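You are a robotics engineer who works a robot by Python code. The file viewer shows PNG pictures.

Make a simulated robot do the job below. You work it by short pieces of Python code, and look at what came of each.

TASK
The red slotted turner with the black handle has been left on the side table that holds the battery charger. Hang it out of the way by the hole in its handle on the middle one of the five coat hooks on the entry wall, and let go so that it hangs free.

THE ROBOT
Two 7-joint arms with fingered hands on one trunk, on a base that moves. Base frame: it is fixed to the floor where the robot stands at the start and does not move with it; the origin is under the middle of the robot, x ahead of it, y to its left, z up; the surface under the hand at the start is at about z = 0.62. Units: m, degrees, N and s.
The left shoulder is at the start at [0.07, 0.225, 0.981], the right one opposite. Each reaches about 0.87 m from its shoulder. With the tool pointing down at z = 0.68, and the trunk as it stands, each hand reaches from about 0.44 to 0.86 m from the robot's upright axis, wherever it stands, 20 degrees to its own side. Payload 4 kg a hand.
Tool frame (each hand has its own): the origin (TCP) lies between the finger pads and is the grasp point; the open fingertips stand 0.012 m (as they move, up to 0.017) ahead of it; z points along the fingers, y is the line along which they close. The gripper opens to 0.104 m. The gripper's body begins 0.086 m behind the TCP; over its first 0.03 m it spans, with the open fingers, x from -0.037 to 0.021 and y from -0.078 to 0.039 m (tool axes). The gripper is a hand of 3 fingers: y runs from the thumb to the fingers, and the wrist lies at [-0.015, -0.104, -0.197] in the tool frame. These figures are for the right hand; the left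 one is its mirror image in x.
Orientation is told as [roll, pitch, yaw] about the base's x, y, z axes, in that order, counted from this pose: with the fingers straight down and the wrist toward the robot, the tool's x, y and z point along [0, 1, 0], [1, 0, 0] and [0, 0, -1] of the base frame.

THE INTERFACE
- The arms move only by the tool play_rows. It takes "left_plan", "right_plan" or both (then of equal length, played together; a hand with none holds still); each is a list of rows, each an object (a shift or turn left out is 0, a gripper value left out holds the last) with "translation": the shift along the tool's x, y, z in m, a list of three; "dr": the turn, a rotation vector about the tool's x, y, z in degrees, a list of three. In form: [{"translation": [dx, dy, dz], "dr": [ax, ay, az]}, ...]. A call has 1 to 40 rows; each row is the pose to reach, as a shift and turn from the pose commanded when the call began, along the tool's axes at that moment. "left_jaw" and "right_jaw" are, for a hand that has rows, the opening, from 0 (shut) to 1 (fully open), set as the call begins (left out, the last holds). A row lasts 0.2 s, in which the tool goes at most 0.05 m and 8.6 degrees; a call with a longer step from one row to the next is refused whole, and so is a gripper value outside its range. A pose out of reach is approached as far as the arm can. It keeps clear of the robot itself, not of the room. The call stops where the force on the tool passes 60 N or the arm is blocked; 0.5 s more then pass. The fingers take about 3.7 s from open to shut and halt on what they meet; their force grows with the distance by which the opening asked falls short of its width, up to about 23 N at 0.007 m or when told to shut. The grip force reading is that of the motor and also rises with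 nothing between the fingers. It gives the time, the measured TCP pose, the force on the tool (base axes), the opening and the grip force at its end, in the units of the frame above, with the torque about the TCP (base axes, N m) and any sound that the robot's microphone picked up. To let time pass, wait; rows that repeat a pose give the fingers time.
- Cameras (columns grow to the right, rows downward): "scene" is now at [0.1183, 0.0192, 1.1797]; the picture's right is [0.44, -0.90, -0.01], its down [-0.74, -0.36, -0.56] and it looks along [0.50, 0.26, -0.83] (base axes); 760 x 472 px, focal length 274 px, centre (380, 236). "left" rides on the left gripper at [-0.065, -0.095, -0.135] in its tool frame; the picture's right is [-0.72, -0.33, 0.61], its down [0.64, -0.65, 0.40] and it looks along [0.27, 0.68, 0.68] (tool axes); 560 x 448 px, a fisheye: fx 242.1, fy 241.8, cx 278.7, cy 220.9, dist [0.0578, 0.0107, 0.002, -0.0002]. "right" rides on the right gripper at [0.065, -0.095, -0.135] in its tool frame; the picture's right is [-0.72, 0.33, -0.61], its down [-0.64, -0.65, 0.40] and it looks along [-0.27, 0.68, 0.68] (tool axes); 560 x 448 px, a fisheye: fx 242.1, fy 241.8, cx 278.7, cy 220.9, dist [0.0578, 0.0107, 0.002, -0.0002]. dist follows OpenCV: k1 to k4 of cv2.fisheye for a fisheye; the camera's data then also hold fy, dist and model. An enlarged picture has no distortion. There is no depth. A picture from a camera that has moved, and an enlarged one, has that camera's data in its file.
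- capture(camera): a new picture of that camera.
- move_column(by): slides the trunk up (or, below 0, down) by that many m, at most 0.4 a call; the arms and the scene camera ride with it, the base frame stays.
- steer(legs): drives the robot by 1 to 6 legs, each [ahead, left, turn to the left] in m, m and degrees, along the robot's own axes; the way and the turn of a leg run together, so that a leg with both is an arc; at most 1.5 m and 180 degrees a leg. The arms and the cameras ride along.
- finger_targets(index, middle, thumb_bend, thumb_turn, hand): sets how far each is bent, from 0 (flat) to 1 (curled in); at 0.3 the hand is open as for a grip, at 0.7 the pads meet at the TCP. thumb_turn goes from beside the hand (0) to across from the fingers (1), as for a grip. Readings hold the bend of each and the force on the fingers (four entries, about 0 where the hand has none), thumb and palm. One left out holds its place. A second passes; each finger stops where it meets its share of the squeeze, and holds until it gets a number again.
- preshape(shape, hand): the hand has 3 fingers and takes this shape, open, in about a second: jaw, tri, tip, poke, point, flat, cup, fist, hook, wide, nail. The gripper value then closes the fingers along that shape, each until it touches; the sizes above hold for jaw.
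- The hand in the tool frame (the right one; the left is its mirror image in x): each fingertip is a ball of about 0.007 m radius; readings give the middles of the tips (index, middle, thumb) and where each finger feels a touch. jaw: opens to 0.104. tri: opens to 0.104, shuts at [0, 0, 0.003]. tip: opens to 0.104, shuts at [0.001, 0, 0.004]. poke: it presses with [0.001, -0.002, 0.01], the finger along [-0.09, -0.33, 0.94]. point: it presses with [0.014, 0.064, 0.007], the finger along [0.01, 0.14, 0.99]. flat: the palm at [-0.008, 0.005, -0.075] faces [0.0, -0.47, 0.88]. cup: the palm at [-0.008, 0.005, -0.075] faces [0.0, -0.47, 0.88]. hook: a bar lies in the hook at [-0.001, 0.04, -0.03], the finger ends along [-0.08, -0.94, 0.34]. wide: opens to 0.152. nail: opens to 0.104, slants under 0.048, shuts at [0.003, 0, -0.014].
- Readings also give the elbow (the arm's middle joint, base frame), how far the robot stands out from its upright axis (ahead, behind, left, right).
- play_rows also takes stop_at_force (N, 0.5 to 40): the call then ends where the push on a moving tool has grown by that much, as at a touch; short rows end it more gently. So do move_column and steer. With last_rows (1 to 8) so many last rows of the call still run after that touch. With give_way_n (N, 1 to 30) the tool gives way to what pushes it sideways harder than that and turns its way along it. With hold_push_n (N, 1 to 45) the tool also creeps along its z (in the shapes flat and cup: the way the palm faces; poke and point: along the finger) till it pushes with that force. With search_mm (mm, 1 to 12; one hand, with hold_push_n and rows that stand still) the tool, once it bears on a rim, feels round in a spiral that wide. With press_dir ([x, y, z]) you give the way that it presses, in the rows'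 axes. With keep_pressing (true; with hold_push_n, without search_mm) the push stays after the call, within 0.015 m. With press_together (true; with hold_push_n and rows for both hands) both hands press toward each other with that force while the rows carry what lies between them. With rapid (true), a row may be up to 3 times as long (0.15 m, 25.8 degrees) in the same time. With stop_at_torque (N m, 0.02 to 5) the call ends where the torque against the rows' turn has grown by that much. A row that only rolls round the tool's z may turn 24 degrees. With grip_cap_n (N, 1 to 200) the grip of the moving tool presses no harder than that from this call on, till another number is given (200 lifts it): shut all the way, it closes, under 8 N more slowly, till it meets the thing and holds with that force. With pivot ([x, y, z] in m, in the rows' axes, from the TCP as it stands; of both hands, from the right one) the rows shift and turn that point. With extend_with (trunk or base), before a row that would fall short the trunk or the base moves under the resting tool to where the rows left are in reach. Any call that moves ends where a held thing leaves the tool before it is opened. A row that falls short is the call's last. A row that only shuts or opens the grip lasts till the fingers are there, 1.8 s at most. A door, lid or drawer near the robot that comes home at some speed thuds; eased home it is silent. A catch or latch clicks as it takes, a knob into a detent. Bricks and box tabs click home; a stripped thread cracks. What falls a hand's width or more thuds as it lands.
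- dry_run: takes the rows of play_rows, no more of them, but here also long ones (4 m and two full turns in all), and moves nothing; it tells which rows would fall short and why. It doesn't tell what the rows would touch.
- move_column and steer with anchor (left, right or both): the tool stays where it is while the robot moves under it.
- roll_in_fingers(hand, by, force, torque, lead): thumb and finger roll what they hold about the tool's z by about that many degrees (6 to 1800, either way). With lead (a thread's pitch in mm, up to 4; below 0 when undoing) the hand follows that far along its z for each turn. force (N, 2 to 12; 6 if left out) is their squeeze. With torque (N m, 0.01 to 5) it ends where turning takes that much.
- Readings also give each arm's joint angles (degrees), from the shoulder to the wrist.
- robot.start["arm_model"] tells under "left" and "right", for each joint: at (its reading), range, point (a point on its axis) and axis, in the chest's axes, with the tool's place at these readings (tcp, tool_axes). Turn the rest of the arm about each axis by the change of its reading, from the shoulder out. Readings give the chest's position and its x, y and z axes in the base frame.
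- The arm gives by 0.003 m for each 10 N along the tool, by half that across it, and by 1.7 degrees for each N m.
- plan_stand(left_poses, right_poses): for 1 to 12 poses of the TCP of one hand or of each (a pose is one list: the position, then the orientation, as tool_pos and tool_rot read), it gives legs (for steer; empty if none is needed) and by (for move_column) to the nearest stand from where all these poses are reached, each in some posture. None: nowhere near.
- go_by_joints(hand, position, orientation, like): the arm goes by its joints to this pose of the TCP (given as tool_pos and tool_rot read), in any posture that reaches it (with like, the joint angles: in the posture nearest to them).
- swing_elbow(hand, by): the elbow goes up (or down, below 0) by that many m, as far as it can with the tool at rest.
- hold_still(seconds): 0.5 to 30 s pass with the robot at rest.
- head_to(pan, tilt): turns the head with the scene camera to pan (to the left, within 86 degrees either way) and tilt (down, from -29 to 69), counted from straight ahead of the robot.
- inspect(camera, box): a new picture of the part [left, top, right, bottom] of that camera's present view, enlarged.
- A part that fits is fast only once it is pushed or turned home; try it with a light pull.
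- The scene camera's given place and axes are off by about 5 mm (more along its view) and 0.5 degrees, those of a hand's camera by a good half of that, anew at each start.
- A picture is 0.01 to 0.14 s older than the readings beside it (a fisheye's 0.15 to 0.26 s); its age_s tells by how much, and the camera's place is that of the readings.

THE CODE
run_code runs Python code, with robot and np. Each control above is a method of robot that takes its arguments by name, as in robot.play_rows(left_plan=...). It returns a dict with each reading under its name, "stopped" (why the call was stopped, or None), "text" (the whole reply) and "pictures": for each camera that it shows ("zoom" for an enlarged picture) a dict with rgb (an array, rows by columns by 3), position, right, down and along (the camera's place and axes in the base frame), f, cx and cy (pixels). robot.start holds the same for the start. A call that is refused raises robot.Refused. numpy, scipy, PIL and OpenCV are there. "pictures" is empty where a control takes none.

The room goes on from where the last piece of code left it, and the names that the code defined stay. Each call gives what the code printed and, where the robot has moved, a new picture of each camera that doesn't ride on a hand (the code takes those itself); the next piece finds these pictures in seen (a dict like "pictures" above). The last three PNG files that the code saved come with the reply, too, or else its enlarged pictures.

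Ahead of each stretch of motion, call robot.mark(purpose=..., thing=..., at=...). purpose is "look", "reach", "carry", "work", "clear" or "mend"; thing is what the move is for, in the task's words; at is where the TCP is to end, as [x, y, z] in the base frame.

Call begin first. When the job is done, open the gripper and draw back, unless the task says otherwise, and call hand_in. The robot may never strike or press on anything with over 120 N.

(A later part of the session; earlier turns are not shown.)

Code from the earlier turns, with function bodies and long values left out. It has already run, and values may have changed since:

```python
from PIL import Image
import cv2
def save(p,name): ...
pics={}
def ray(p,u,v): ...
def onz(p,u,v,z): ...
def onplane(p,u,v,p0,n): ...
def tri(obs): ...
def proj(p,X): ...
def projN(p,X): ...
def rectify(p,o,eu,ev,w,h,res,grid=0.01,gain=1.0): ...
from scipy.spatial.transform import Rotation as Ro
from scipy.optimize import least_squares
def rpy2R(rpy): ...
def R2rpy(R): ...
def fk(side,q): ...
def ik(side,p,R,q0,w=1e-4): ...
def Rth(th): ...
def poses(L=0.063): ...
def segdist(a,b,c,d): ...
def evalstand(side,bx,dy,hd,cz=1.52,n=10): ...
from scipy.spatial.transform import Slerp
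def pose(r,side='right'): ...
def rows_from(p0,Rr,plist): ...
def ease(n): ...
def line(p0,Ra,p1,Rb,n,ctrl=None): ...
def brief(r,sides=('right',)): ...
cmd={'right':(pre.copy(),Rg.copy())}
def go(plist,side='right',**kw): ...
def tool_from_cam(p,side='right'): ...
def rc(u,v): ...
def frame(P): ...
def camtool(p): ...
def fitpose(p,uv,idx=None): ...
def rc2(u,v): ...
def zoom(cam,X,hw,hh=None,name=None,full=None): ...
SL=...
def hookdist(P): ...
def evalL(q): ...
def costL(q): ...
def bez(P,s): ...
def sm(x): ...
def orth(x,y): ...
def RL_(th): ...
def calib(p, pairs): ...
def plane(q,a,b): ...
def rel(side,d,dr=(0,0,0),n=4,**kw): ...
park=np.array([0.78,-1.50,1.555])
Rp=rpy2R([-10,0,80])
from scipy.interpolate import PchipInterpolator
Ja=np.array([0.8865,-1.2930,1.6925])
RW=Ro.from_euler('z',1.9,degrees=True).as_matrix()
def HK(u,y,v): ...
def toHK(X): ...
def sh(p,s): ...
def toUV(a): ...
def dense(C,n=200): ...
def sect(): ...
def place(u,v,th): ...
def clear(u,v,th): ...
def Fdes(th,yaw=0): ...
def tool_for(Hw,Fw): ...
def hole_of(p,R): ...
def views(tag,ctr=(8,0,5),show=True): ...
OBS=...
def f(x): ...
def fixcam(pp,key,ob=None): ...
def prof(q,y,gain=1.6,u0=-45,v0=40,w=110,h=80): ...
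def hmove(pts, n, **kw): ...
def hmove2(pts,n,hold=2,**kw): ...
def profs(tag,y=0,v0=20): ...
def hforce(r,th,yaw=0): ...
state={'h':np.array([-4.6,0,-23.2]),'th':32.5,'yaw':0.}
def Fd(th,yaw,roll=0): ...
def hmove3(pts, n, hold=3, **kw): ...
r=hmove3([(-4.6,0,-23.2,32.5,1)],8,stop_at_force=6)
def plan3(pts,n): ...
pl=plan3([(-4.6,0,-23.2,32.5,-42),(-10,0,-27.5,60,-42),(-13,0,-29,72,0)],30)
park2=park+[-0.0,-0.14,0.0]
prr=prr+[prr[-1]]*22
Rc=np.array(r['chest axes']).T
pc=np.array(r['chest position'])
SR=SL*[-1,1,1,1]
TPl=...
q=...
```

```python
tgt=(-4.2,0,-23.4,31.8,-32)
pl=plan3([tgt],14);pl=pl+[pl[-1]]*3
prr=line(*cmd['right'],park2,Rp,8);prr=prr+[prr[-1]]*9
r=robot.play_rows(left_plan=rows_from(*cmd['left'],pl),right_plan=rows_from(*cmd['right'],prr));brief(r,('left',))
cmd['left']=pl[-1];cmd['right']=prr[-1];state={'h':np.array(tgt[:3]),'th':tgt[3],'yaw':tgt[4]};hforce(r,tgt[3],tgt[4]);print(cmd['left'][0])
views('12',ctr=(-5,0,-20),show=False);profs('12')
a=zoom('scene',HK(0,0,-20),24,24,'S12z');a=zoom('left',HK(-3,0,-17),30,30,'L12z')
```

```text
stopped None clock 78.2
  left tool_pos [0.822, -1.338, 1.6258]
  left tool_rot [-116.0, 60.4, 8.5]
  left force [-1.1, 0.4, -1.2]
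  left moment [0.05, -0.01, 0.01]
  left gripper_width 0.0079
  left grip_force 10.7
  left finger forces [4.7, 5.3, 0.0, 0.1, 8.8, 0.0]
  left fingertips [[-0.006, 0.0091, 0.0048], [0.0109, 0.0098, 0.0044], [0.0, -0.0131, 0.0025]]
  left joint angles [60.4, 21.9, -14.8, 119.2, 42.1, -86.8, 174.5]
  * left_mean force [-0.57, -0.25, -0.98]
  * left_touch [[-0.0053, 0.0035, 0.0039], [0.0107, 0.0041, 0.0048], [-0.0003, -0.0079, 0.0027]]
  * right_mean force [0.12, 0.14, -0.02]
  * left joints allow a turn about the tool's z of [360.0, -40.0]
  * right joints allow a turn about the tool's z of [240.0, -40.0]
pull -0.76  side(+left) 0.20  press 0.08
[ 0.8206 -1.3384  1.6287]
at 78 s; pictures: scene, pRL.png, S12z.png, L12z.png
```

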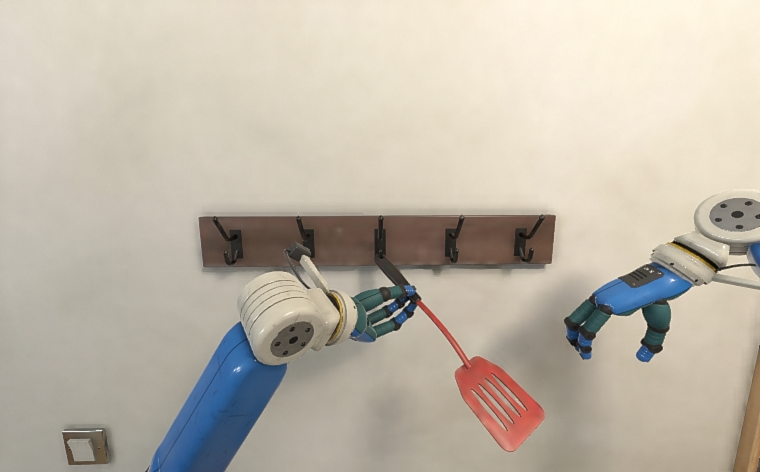

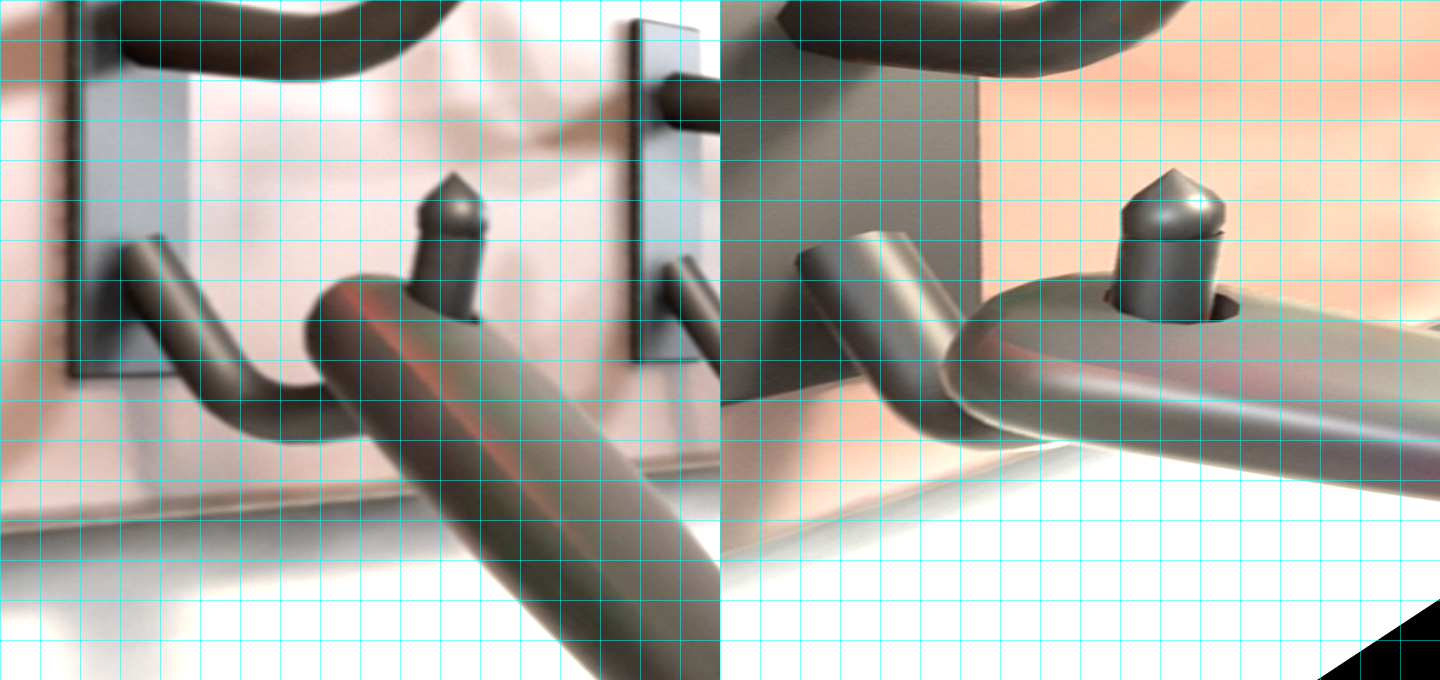

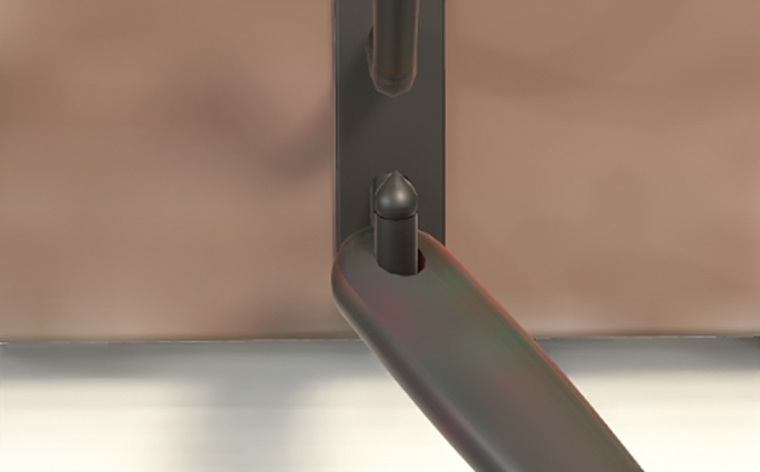

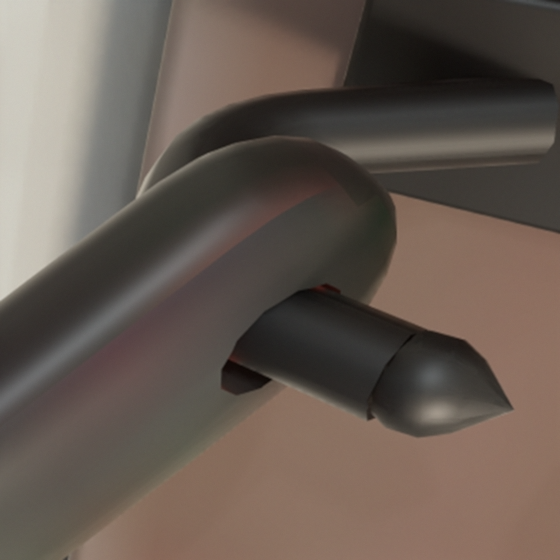

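```python
r=hmove3([(-4.6,-0.3,-24.0,36,-40),(-6.4,-0.3,-25.7,46,-42)],10,stop_at_force=4)
print(cmd['left'][0])
views('13',ctr=(-5,0,-20),show=False);profs('13')
a=zoom('scene',HK(0,0,-20),24,24,'S13z');a=zoom('left',HK(-3,0,-17),30,30,'L13z')
```

```text
stopped stopped in row 7 (left hand): the force on the tool changed by as much as was asked; the commanded pose now lies on the row's line, as far along as the tool got clock 80.2
  left tool_pos [0.8324, -1.3512, 1.6252]
  left tool_rot [-126.2, 54.8, 7.4]
  left force [-2.6, -0.2, 1.7]
  left moment [0.08, -0.01, 0.01]
  left gripper_width 0.0084
  left grip_force 11.0
  left finger forces [5.2, 3.6, 0.1, 0.0, 10.6, 0.0]
  left fingertips [[-0.0057, 0.0086, 0.0028], [0.0112, 0.0078, 0.0034], [-0.0016, -0.0138, 0.0033]]
  left joint angles [56.2, 12.5, -16.4, 120.6, 23.2, -84.2, 173.9]
  * left_touch [[-0.0062, 0.0044, 0.0043], [0.0098, 0.0027, 0.0051], [-0.0007, -0.0085, 0.0036]]
  * left joints allow a turn about the tool's z of [360.0, -40.0]
  * stopped in row 7 (left hand) the force on the tool changed by as much as was asked; the commanded pose now lies on the row's line, as far along as the tool got
state {'h': array([ -4.8585,  -0.3   , -24.2909]), 'th': np.float64(37.83435619029296), 'yaw': np.float64(-40.76800196141264)}
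pull -0.60  side(+left) 0.37  press 3.52
[ 0.8324 -1.3512  1.6252]
at 80 s; pictures: scene, pRL.png, S13z.png, L13z.png
```

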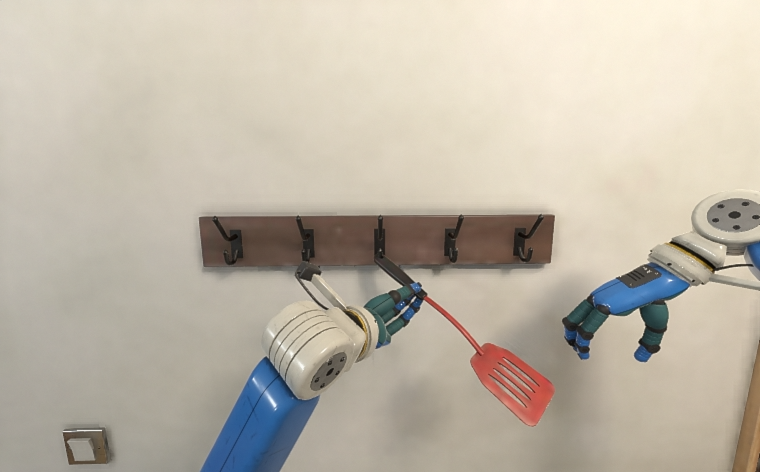

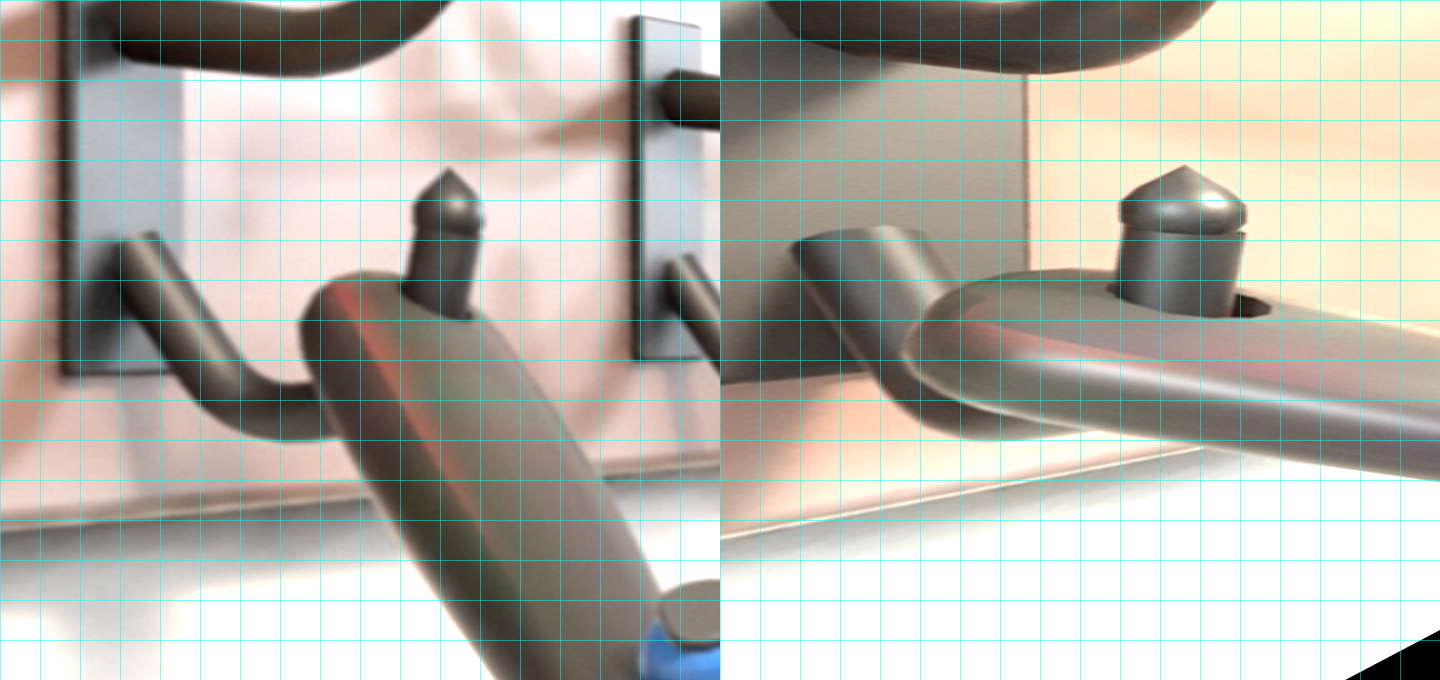

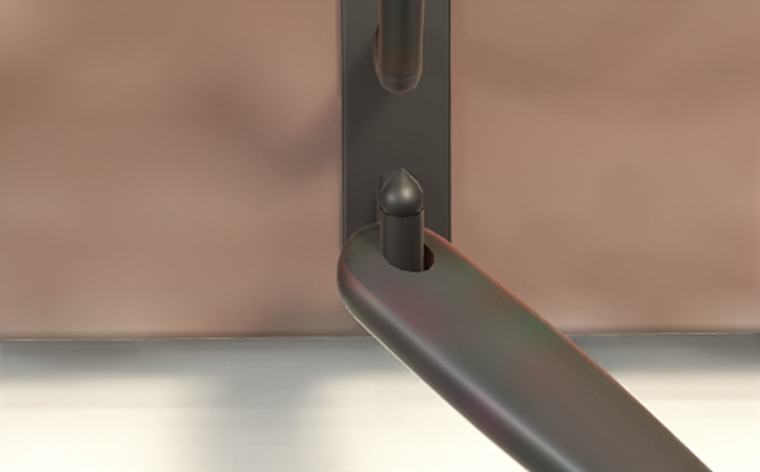

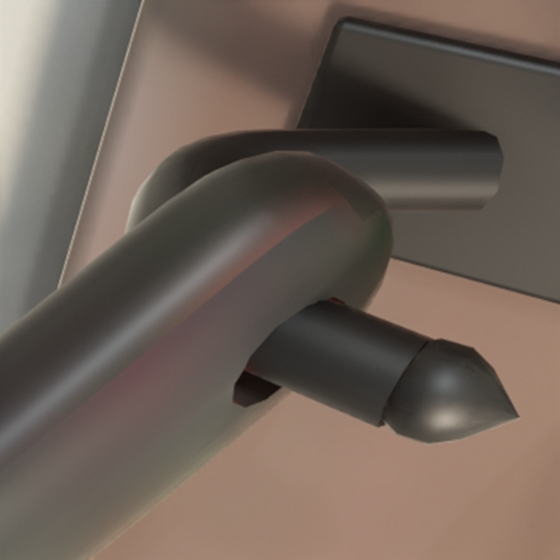

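```python
c=robot.inspect(camera='scene',box=[462,335,562,432]);pics['B13s']=c['pictures']['zoom'];save(pics['B13s'],'Bs.png')
h,Fw=hole_of(*pose(r,'left'));bl=h+Fw@np.array([0.272,0,0.02])
a=zoom('right',bl,75,75,'B13r');a=zoom('left',bl,60,60,'B13l')
import os;print(sorted(os.listdir('.'))[:200])
```

```text
['.link', '.mark', '.new', '.shown', 'B13l.png', 'B13r.png', 'Bs.png', 'L.png', 'L11z.png', 'L12z.png', 'L13z.png', 'R.png', 'S.png', 'S11z.png', 'S12z.png', 'S13z.png', 'S3z.png', 'S4z.png', 'blade.png', 'cam.png', 'cmp.png', 'grip.png', 'h0.png', 'h1.png', 'h2.png', 'handle.png', 'handle2.png', 'ho.png', 'ho2.png', 'hole.png', 'l13.png', 'lcmp.png', 'left0.png', 'now.json', 'pL.png', 'pR.png', 'pRL.png', 'pics', 'printed.txt', 'prof.png', 'r1.png', 'r3.png', 'r5.png', 'rcmp.png', 'right0.png', 'rl.png', 'side.png', 'z0h.png', 'z1.png', 'z10.png', 'z11.png', 'z12.png', 'z13.png', 'z1b.png', 'z1c.png', 'z1d.png', 'z2.png', 'z21.png', 'z22.png', 'z23.png', 'z3.png', 'z4.png', 'z5.png', 'z6.png', 'z7.png', 'z8.png', 'z9.png', 'zc1.png', 'zc2.png', 'zl0.png', 'zl0b.png', 'zl1.png', 'zl10.png', 'zl13.png', 'zl14.png', 'zl15.png', 'zl16.png', 'zl17.png', 'zl18.png', 'zl2.png', 'zl21.png', 'zl3.png', 'zl6.png', 'zl9.png', 'zr0.png', 'zr0b.png', 'zr1.png', 'zr18.png', 'zr19.png', 'zr1b.png', 'zr1c.png', 'zr2.png', 'zr22.png', 'zr4.png', 'zr5.png', 'zr6.png', 'zr6b.png', 'zr7b.png']
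at 80 s; pictures: Bs.png, B13r.png, B13l.png
```

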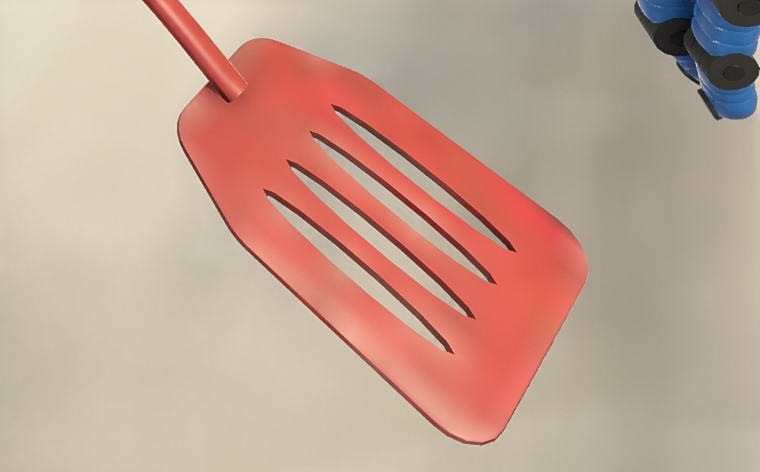

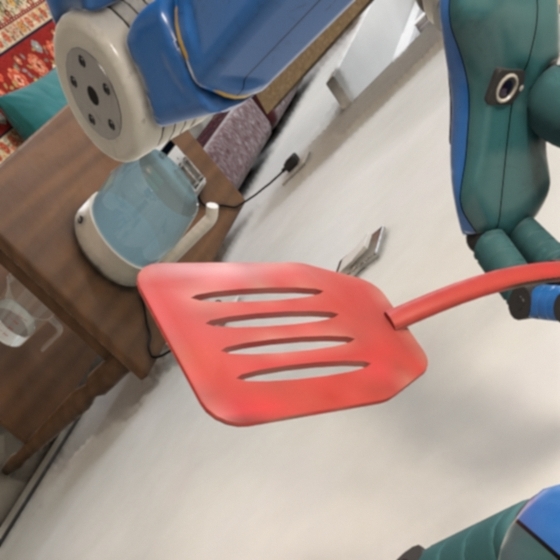

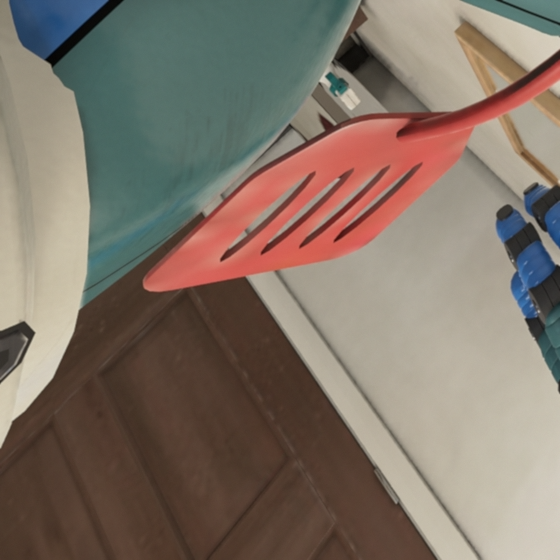

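```python
S=[(263,188),(287,159),(309,131),(331,103),(454,354),(476,320),(496,285),(517,252)]
Rr_=[(323,290),(338,313),(354,338),(371,364),(191,298),(205,323),(221,350),(237,378)]
Ll=[(316,171),(353,169),(388,166),(422,163),(220,261),(260,254),(299,247),(333,242)]
qS=fixcam(pics['B13s'],'S');qR=fixcam(pics['B13r'],'R');qL=fixcam(pics['B13l'],'L')
res=[tri([(qS,*a),(qR,*b),(qL,*c_)]) for a,b,c_ in zip(S,Rr_,Ll)];P=np.array([x[0] for x in res]);print(res[0][1])
F=frame(P)
def att(Fh):
    B=(RW@Rth(0)).T@Fh  # relative to level
    n=-(RW.T@Fh[:,2]);a=RW.T@Fh[:,0]
    print('hole axis: pitch %.1f lateral %.1f ; handle dir pitch %.1f, yaw %.1f'%(np.degrees(np.arctan2(-n[0],n[2])),np.degrees(np.arcsin(n[1])),np.degrees(np.arctan2(-a[2],-a[0])),np.degrees(np.arcsin(a[1]))))
att(F@Ro.from_euler('y',-1.8,degrees=True).as_matrix())
d=P.mean(0)-HK(-0.75,-0.7,-16.7);print(F.T@d)
x=d/np.linalg.norm(d);F2=orth(x,F[:,1])@Ro.from_euler('y',np.degrees(np.arctan2(0.0314,0.2708))-1.8,degrees=True).as_matrix();att(F2)
att(hole_of(*pose(r,'left'))[1])
# rod against the hole's top rim, in the plane of the top face
ims=[]
for tag,Fh,ap in (('L11z',Fd(31.5,0),(536,364)),('L12z',Fd(33,-32),(515,409)),('L13z',F2,(520,417))):
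    q=fixcam(pics[tag],'L',{'J':ap});o=HK(-1.75,0,-16.5)
    ims.append(rectify(q,o-Fh[:,0]*0.012+Fh[:,1]*(-0.012),Fh[:,0],Fh[:,1],0.024,0.024,0.00005,grid=0.002,gain=3))
Image.fromarray(np.hstack(ims)).save('rim.png')
```

```text
[0.0026 0.0013 0.0021]
hole axis: pitch 30.6 lateral -4.8 ; handle dir pitch 34.7, yaw -40.2
[0.2747 0.0004 0.0279]
hole axis: pitch 30.0 lateral -4.2 ; handle dir pitch 33.6, yaw -40.2
hole axis: pitch 34.3 lateral 2.8 ; handle dir pitch 31.9, yaw -40.8
L shift [0.41 0.18 0.17]
L shift [0.6  0.74 0.77]
L shift [0.72 1.36 0.22]
at 80 s; pictures: rim.png
```

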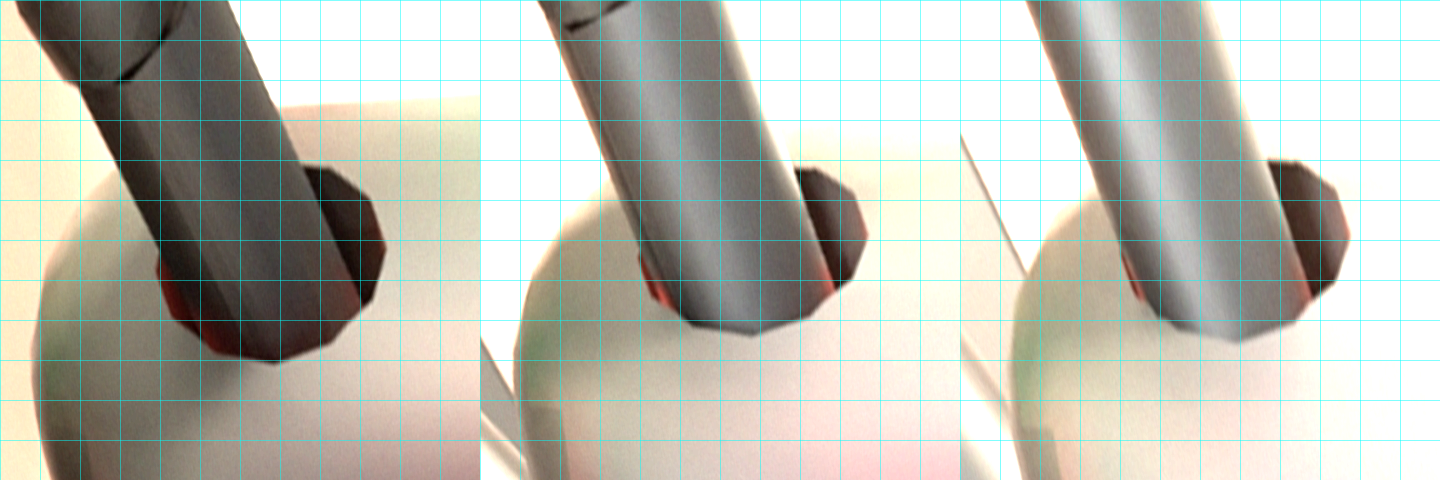

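```python
def hrel(d,rv,n=5,hold=3,Fh=None,piv=None,**kw):
    # shift (mm) and turn (deg) in the handle's axes, about the TCP
    p0,Rr=cmd['left'];Fh=hole_of(p0,Rr)[1] if Fh is None else Fh
    dR=Ro.from_rotvec(Fh@np.radians(rv)).as_matrix();g=Rr@np.array([0,-0.0015,0.004])
    pl=line(p0,Rr,p0+Fh@np.array(d)/1000+g-dR@g,dR@Rr,n)
    r=go(pl+[pl[-1]]*hold,'left',**kw)
    f_=np.array(r.get('left_mean force',r['left_force']))-np.array([0.1,0,-0.65]);a=Fh.T@f_;print('pull %.2f  side(+left) %.2f  press %.2f'%(-a[0],a[1],-a[2]))
    return r
# automatic attitude from the blade's slots and outline in the scene camera
Ftur=F2.copy();Htop=HK(-0.75,-0.7,-16.7)
def redness(im): im=im.astype(np.float32);return np.clip((im[...,0]-im[...,1])/(im[...,0]+im[...,1]+1)*6-0.4,0,1)
Bc=F2.T@(P.mean(0)-Htop);BR=F2.T@F
gu,gv=np.meshgrid(np.linspace(-0.04,0.06,100),np.linspace(-0.05,0.05,100))
GB=Bc+gu[...,None]*BR[:,0]+gv[...,None]*BR[:,1]
def samp(q,im,Fh,Ht):
    m=projN(q,Ht+GB@Fh.T).astype(np.float32);return cv2.remap(im,m[...,0],m[...,1],cv2.INTER_LINEAR,borderValue=-1)
TEM=samp(fixcam(pics['B13s'],'S'),redness(pics['B13s']['rgb']),F2,Htop)
def attitude(Fg,Ht):
    pp=zoom('scene',Ht+Fg@Bc,75,75);q=fixcam(pp,'S');im=redness(pp['rgb']);x=np.zeros(4)
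    for sg in (10,4,1.5):
        T_=cv2.GaussianBlur(TEM,(0,0),sg)
        def f(x):
            Fh=Fg@Ro.from_rotvec(np.radians(x[:3])).as_matrix();s_=samp(q,im,Fh,Ht+Fh[:,0]*x[3]/1000);s_=np.where(s_<0,TEM,s_)
            return np.r_[(cv2.GaussianBlur(s_,(0,0),sg)-T_).ravel(),x[3]*0.6]
        def jac(x): return np.array([(f(x+e*0.15)-f(x-e*0.15))/0.3 for e in np.eye(4)]).T
        s_=least_squares(f,x,jac=jac,max_nfev=30);x=s_.x
    Fh=Fg@Ro.from_rotvec(np.radians(x[:3])).as_matrix();print('fit',x.round(2),round(float(np.sqrt(np.mean(s_.fun**2))),3));att(Fh);return Fh
r=hrel([0.5,0,-3.5],[8,3,0],Fh=F2,stop_at_force=6)
Ftur=attitude(F2,Htop)
views('14',ctr=(-5,0,-20),show=False);profs('14')
a=zoom('scene',HK(0,0,-20),24,24,'S14z');a=zoom('left',HK(-3,0,-17),30,30,'L14z')
```

```text
stopped None clock 82.6
  left tool_pos [0.8323, -1.3506, 1.6258]
  left tool_rot [-137.5, 51.3, -6.0]
  left force [-1.5, 0.2, -0.5]
  left moment [0.12, 0.04, 0.06]
  left gripper_width 0.0089
  left grip_force 11.3
  left finger forces [6.1, 5.0, 0.0, 0.1, 10.4, 0.1]
  left fingertips [[-0.0057, 0.0086, 0.0028], [0.0102, 0.0084, 0.0043], [-0.0016, -0.0138, 0.0033]]
  left joint angles [50.8, 11.0, -15.1, 121.1, 24.8, -73.5, 171.5]
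  * left_mean force [-0.76, -0.04, -0.27]
  * left_touch [[-0.0055, 0.0041, 0.0045], [0.0103, 0.0041, 0.0054], [-0.0009, -0.0081, 0.0018]]
  * right_mean force [-0.09, 0.11, -0.03]
  * left joints allow a turn about the tool's z of [110.0, -40.0]
pull -0.39  side(+left) 0.39  press 0.76
fit [ 1.14  0.85  0.02 -0.25] 0.214
hole axis: pitch 30.1 lateral -2.8 ; handle dir pitch 32.5, yaw -40.3
at 83 s; pictures: scene, pRL.png, S14z.png, L14z.png
```

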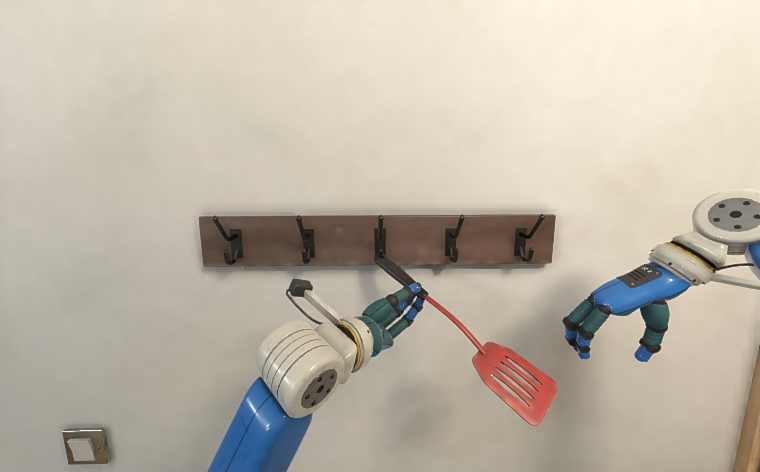

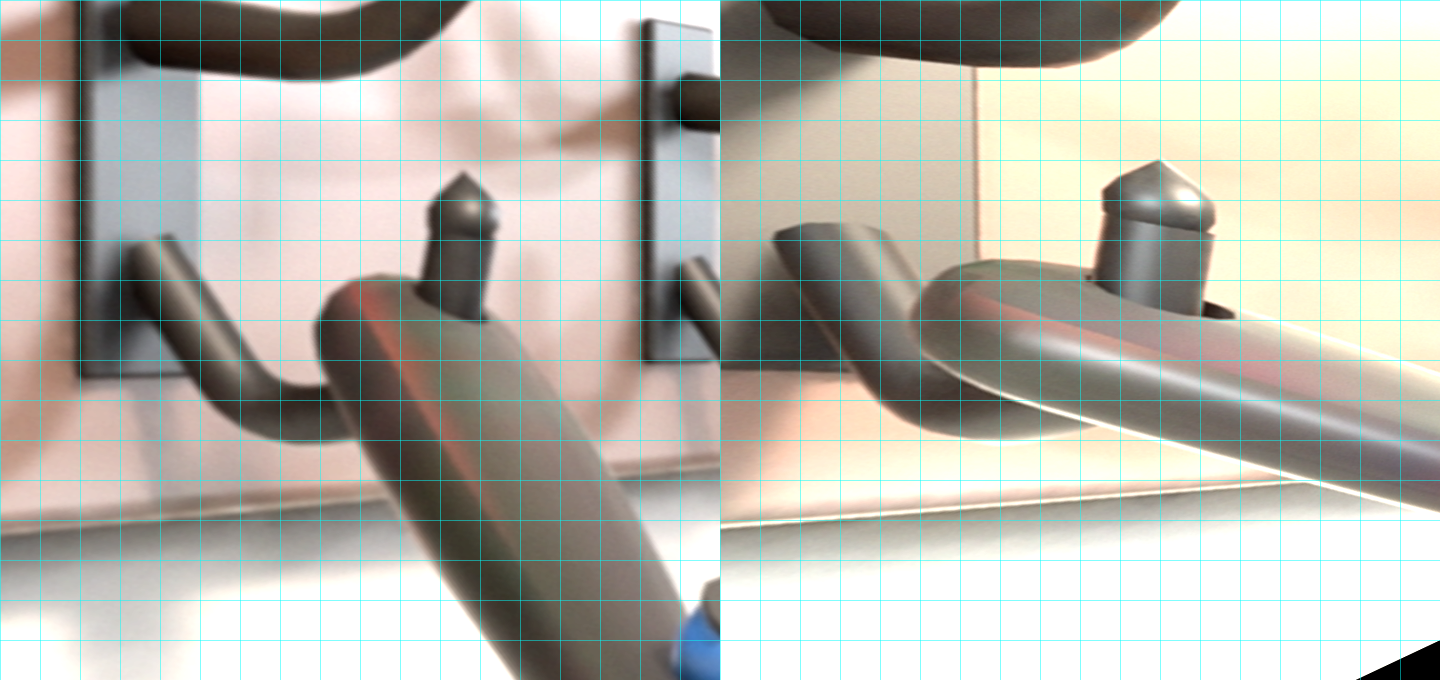

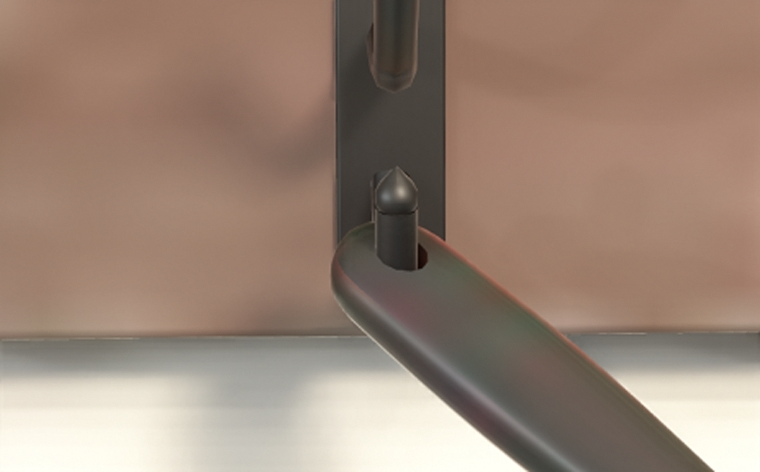

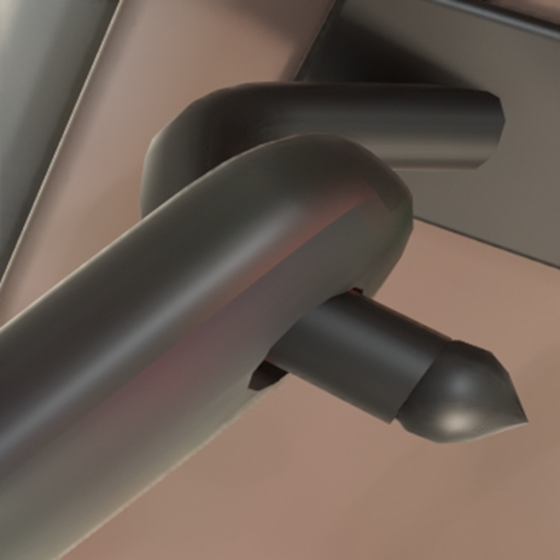

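```python
g_=np.array([0,-0.0015,0.004]);LH=0.0907
p0,Rr=pose(r,'left');print(cmd['left'][0],p0);cmd['left']=(p0,Rr)
h_now=p0+Rr@g_-LH*Ftur[:,0];print('hole by arm now',toHK(h_now))
p6,R6=np.array([0.7957,-1.2896,1.6594]),rpy2R([-71.5,76.7,20.8]);F6=Fd(13.3,-1.0)
h6=p6+R6@g_-LH*F6[:,0];print('hole by arm, free on the upright',toHK(h6))
p9,R9=np.array([0.8119,-1.2898,1.6211]),rpy2R([-83.4,57.6,9.5]);F9=Fd(31.5,-1.0)
h9=p9+R9@g_-LH*F9[:,0];print('hole by arm, bound',toHK(h9))
E0=Ftur.T@Rr;E1=F6.T@R6
print(np.degrees(Ro.from_matrix(E0@E1.T).as_rotvec()))
def seg(a,b,ss):
    (ha,Fa,Ea),(hb,Fb,Eb)=a,b;s1_=Slerp([0,1],Ro.from_matrix([Fa,Fb]));s2_=Slerp([0,1],Ro.from_matrix([Ea,Eb]));o=[]
    for s_ in ss:
        s_=min(s_,1);Fh=s1_(s_).as_matrix();R=Fh@s2_(s_).as_matrix();o.append((ha+(hb-ha)*s_+LH*Fh[:,0]-R@g_,R))
    return o
hA=h9+(HK(1.2,0,2.6)-Ja)
pl=seg((h_now,Ftur,E0),(hA,Fd(24,-1),E1),ease(16))
robot.mark(purpose='mend',thing='red slotted turner',at=p6.tolist())
r=go(pl+[pl[-1]]*3,'left',stop_at_force=7);hforce(r,24)
Ftur=attitude(Fd(24,-1),HK(-0.5,0,-14))
views('15',ctr=(-5,0,-20),show=False);profs('15')
a=zoom('scene',np.array(r['left_tool_pos']),30,30,'grip')
```

```text
[ 0.8307 -1.3521  1.6276] [ 0.8323 -1.3506  1.6258]
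hole by arm now [ -3.258    0.0117 -26.5199]
hole by arm, free on the upright [  2.6498   3.8909 -11.0699]
hole by arm, bound [ -2.2139   3.1583 -22.9965]
[15.5781 -1.8331 -1.9314]
stopped None clock 86.8
  left tool_pos [0.8053, -1.2908, 1.6363]
  left tool_rot [-80.4, 66.3, 12.3]
  left force [0.1, -0.4, -1.7]
  left moment [-0.03, -0.01, 0.04]
  left gripper_width 0.0094
  left grip_force 10.9
  left finger forces [5.6, 5.4, 0.0, 0.0, 10.3, 0.1]
  left fingertips [[-0.0061, 0.0105, 0.0041], [0.0104, 0.0101, 0.0041], [0.0, -0.0123, 0.0016]]
  left joint angles [68.5, 28.9, -4.0, 100.0, 79.6, -100.9, 145.5]
  * left_mean force [0.04, -0.02, -1.22]
  * left_touch [[-0.0065, 0.0051, 0.0038], [0.0111, 0.0065, 0.0048], [-0.0007, -0.0058, 0.0032]]
  * right_mean force [-0.11, 0.13, -0.04]
  * left joints allow a turn about the tool's z of [110.0, -80.0]
pull -0.29  side(+left) -0.02  press -0.50
Traceback (most recent call last):
  File "code64", line 19, in <module>
    Ftur=attitude(Fd(24,-1),HK(-0.5,0,-14))
  File "code63", line 19, in attitude
    pp=zoom('scene',Ht+Fg@Bc,75,75);q=fixcam(pp,'S');im=redness(pp['rgb']);x=np.zeros(4)
  File "code22", line 9, in zoom
    p=robot.inspect(camera=cam,box=[int(round(u-hw)),int(round(v-hh)),int(round(u+hw)),int(round(v+hh))])['pictures']['zoom']
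      ~~~~~~~~~~~~~^^^^^^^^^^^^^^^^^^^^^^^^^^^^^^^^^^^^^^^^^^^^^^^^^^^^^^^^^^^^^^^^^^^^^^^^^^^^^^^^^^^^^^
Refused: 502 is not a number from 0 to 472
at 87 s; pictures: scene
```

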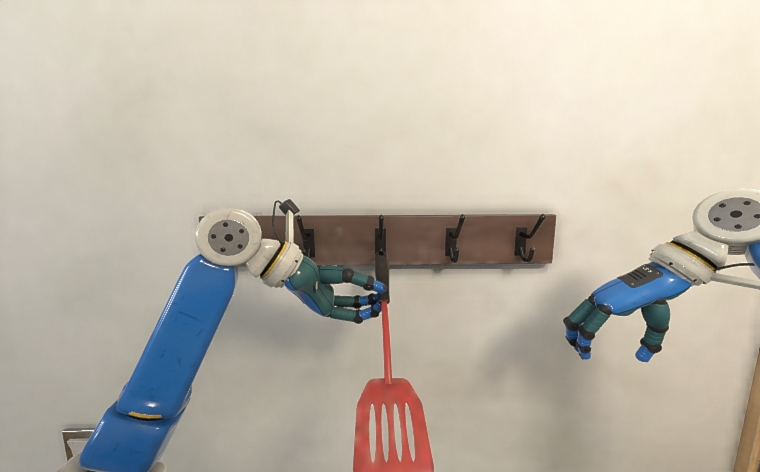

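```python
def zoom(cam,X,hw,hh=None,name=None,full=None):
    full=full or robot.capture(camera=cam)['pictures'][cam]
    hh=hh or hw;u,v=proj(full,X);H_,W_=full['rgb'].shape[:2]
    box=[int(np.clip(round(a),0,m)) for a,m in ((u-hw,W_),(v-hh,H_),(u+hw,W_),(v+hh,H_))]
    p=robot.inspect(camera=cam,box=box)['pictures']['zoom']
    if name: pics[name]=p;save(p,name+'.png')
    return p
views('15',ctr=(-5,0,-20),show=False);profs('15')
a=zoom('scene',np.array(r['left_tool_pos'])+[0.02,0,0.015],45,45,'grip')
q1=fixcam(pics['R1'],'R',OBS[1][1]);q2=fixcam(pics['L1'],'L',OBS[0][1])
Image.fromarray(np.hstack([prof(q1,0,w=80,h=80,u0=-45,v0=70),prof(q2,0,2.0,w=80,h=80,u0=-45,v0=70)])).save('pU.png')
```

```text
R shift [0.05 0.06 0.01]
L shift [ 0.02 -0.03 -0.03]
at 87 s; pictures: pRL.png, grip.png, pU.png
```

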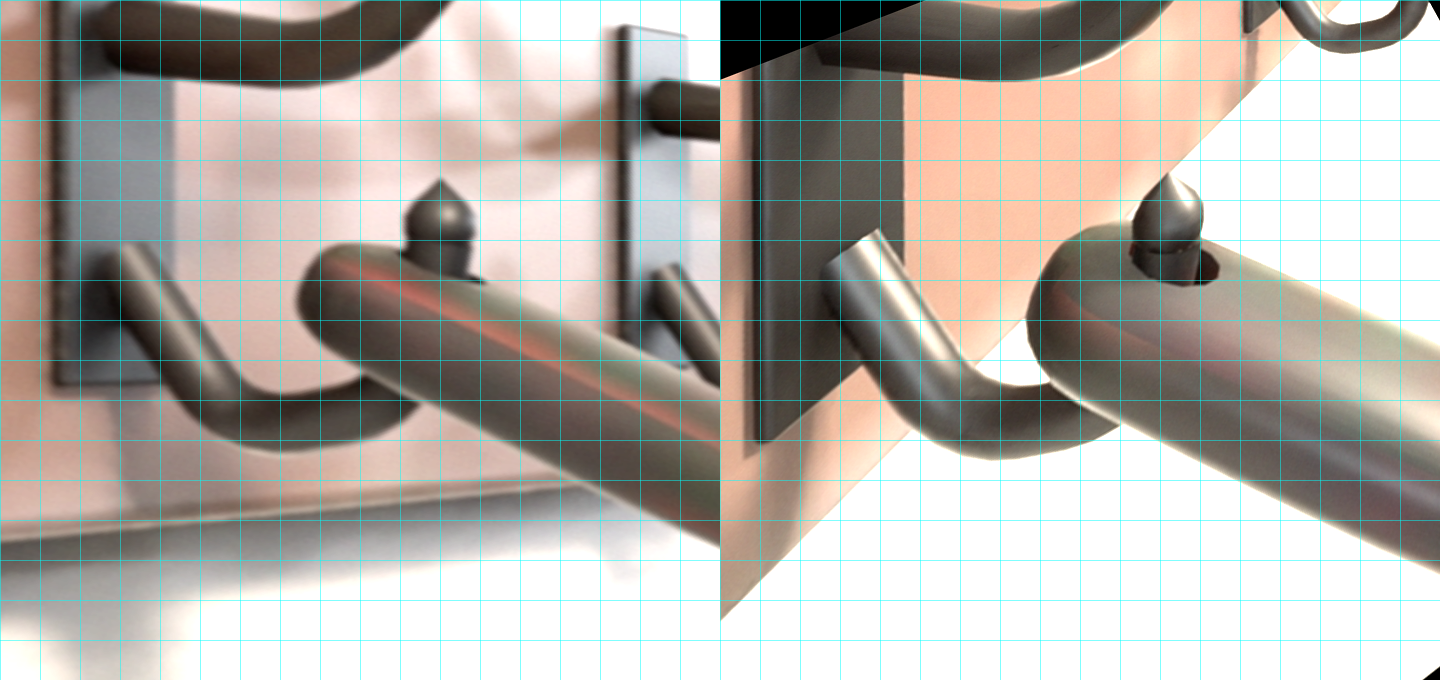

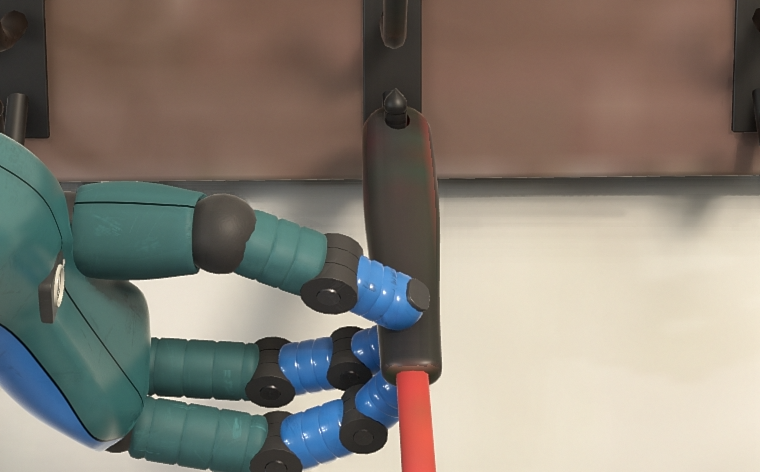

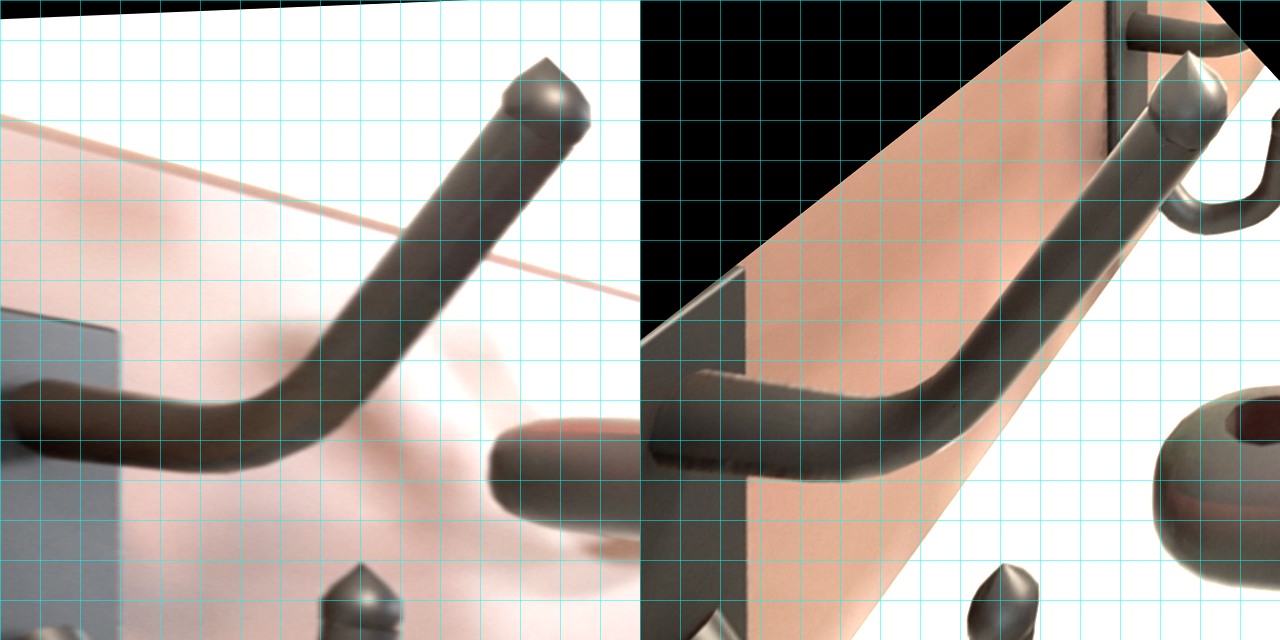

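```python
state={'h':np.array([-2.3,0,-18.0]),'th':25.0,'yaw':0.}
r=hmove3([(-1.2,0,-14,15,0),(-0.2,0,-8,9,0),(0.9,0,0,6,0),(1.6,0,5,3.5,0)],13,stop_at_force=5)
views('16',ctr=(5,0,5),show=False);profs('16',v0=40)
```

```text
stopped stopped in row 7 (left hand): the force on the tool changed by as much as was asked; the commanded pose now lies on the row's line, as far along as the tool got clock 88.8
  left tool_pos [0.7966, -1.2894, 1.6539]
  left tool_rot [-68.9, 77.6, 23.3]
  left force [0.2, -0.6, -2.1]
  left moment [0.03, -0.03, 0.0]
  left gripper_width 0.0093
  left grip_force 10.3
  left finger forces [5.9, 5.6, 0.0, 0.0, 8.7, 0.1]
  left fingertips [[-0.0061, 0.0105, 0.0041], [0.0104, 0.0097, 0.0033], [-0.0007, -0.0127, 0.0017]]
  left joint angles [74.6, 34.6, -9.2, 93.2, 92.0, -100.7, 154.4]
  * left_touch [[-0.0059, 0.0042, 0.0039], [0.0099, 0.0052, 0.0049], [-0.001, -0.0074, 0.0026]]
  * left joints allow a turn about the tool's z of [120.0, -60.0]
  * stopped in row 7 (left hand) the force on the tool changed by as much as was asked; the commanded pose now lies on the row's line, as far along as the tool got
state {'h': array([ -0.9638,   0.    , -12.8059]), 'th': np.float64(13.310701720773665), 'yaw': np.float64(0.0)}
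pull -0.26  side(+left) -0.60  press -1.43
at 89 s; pictures: scene, pRL.png
```

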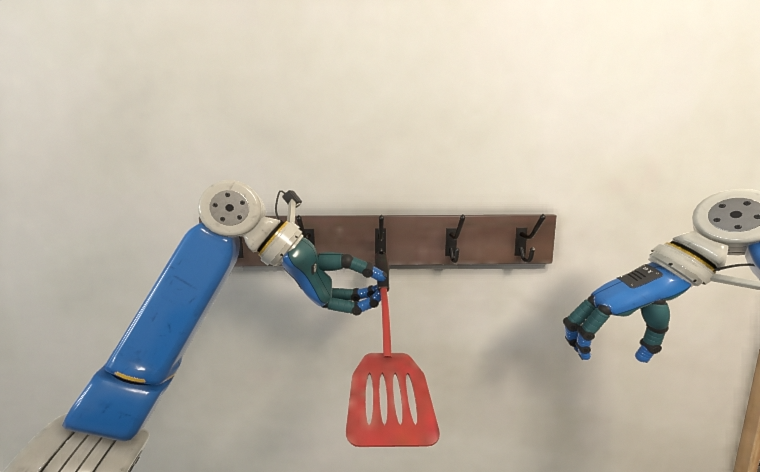

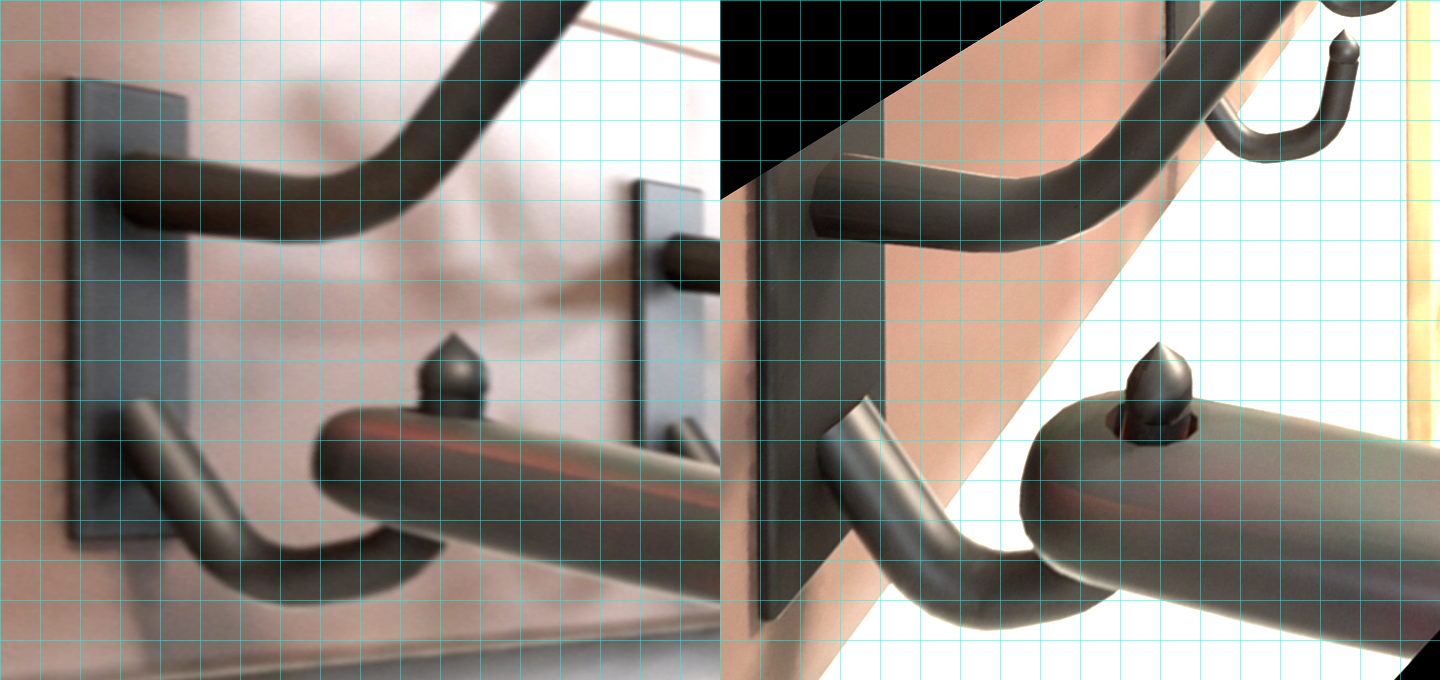

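```python
state={'h':np.array([-2.8,0,-16.5]),'th':12.3,'yaw':0.}
r=hmove3([(-0.7,0,-12,11,0),(0.2,0,-6,8,0),(1.0,0,0,6,0),(1.6,0,4.5,4,0)],11,stop_at_force=7)
views('17',ctr=(5,0,5),show=False);profs('17',v0=40)
```

```text
stopped stopped in row 5 (left hand): the force on the tool changed by as much as was asked; the commanded pose now lies on the row's line, as far along as the tool got clock 90.2
  left tool_pos [0.7971, -1.2907, 1.657]
  left tool_rot [-64.1, 79.0, 28.1]
  left force [0.0, 1.3, -4.1]
  left moment [0.03, -0.08, 0.02]
  left gripper_width 0.0094
  left grip_force 11.4
  left finger forces [5.2, 6.5, 0.0, 0.0, 8.8, 0.1]
  left fingertips [[-0.0055, 0.0114, 0.0039], [0.0107, 0.0113, 0.0044], [-0.0011, -0.0119, 0.0023]]
  left joint angles [75.4, 35.0, -9.8, 92.4, 93.4, -101.0, 155.7]
  * left_touch [[-0.0063, 0.0055, 0.0056], [0.0092, 0.0066, 0.0052], [-0.0017, -0.0053, 0.004]]
  * left joints allow a turn about the tool's z of [120.0, -30.0]
  * stopped in row 5 (left hand) the force on the tool changed by as much as was asked; the commanded pose now lies on the row's line, as far along as the tool got
state {'h': array([ -0.5097,   0.    , -11.099 ]), 'th': np.float64(10.627910759310476), 'yaw': np.float64(0.0)}
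pull -0.69  side(+left) 1.30  press -3.38
at 90 s; pictures: scene, pRL.png
```

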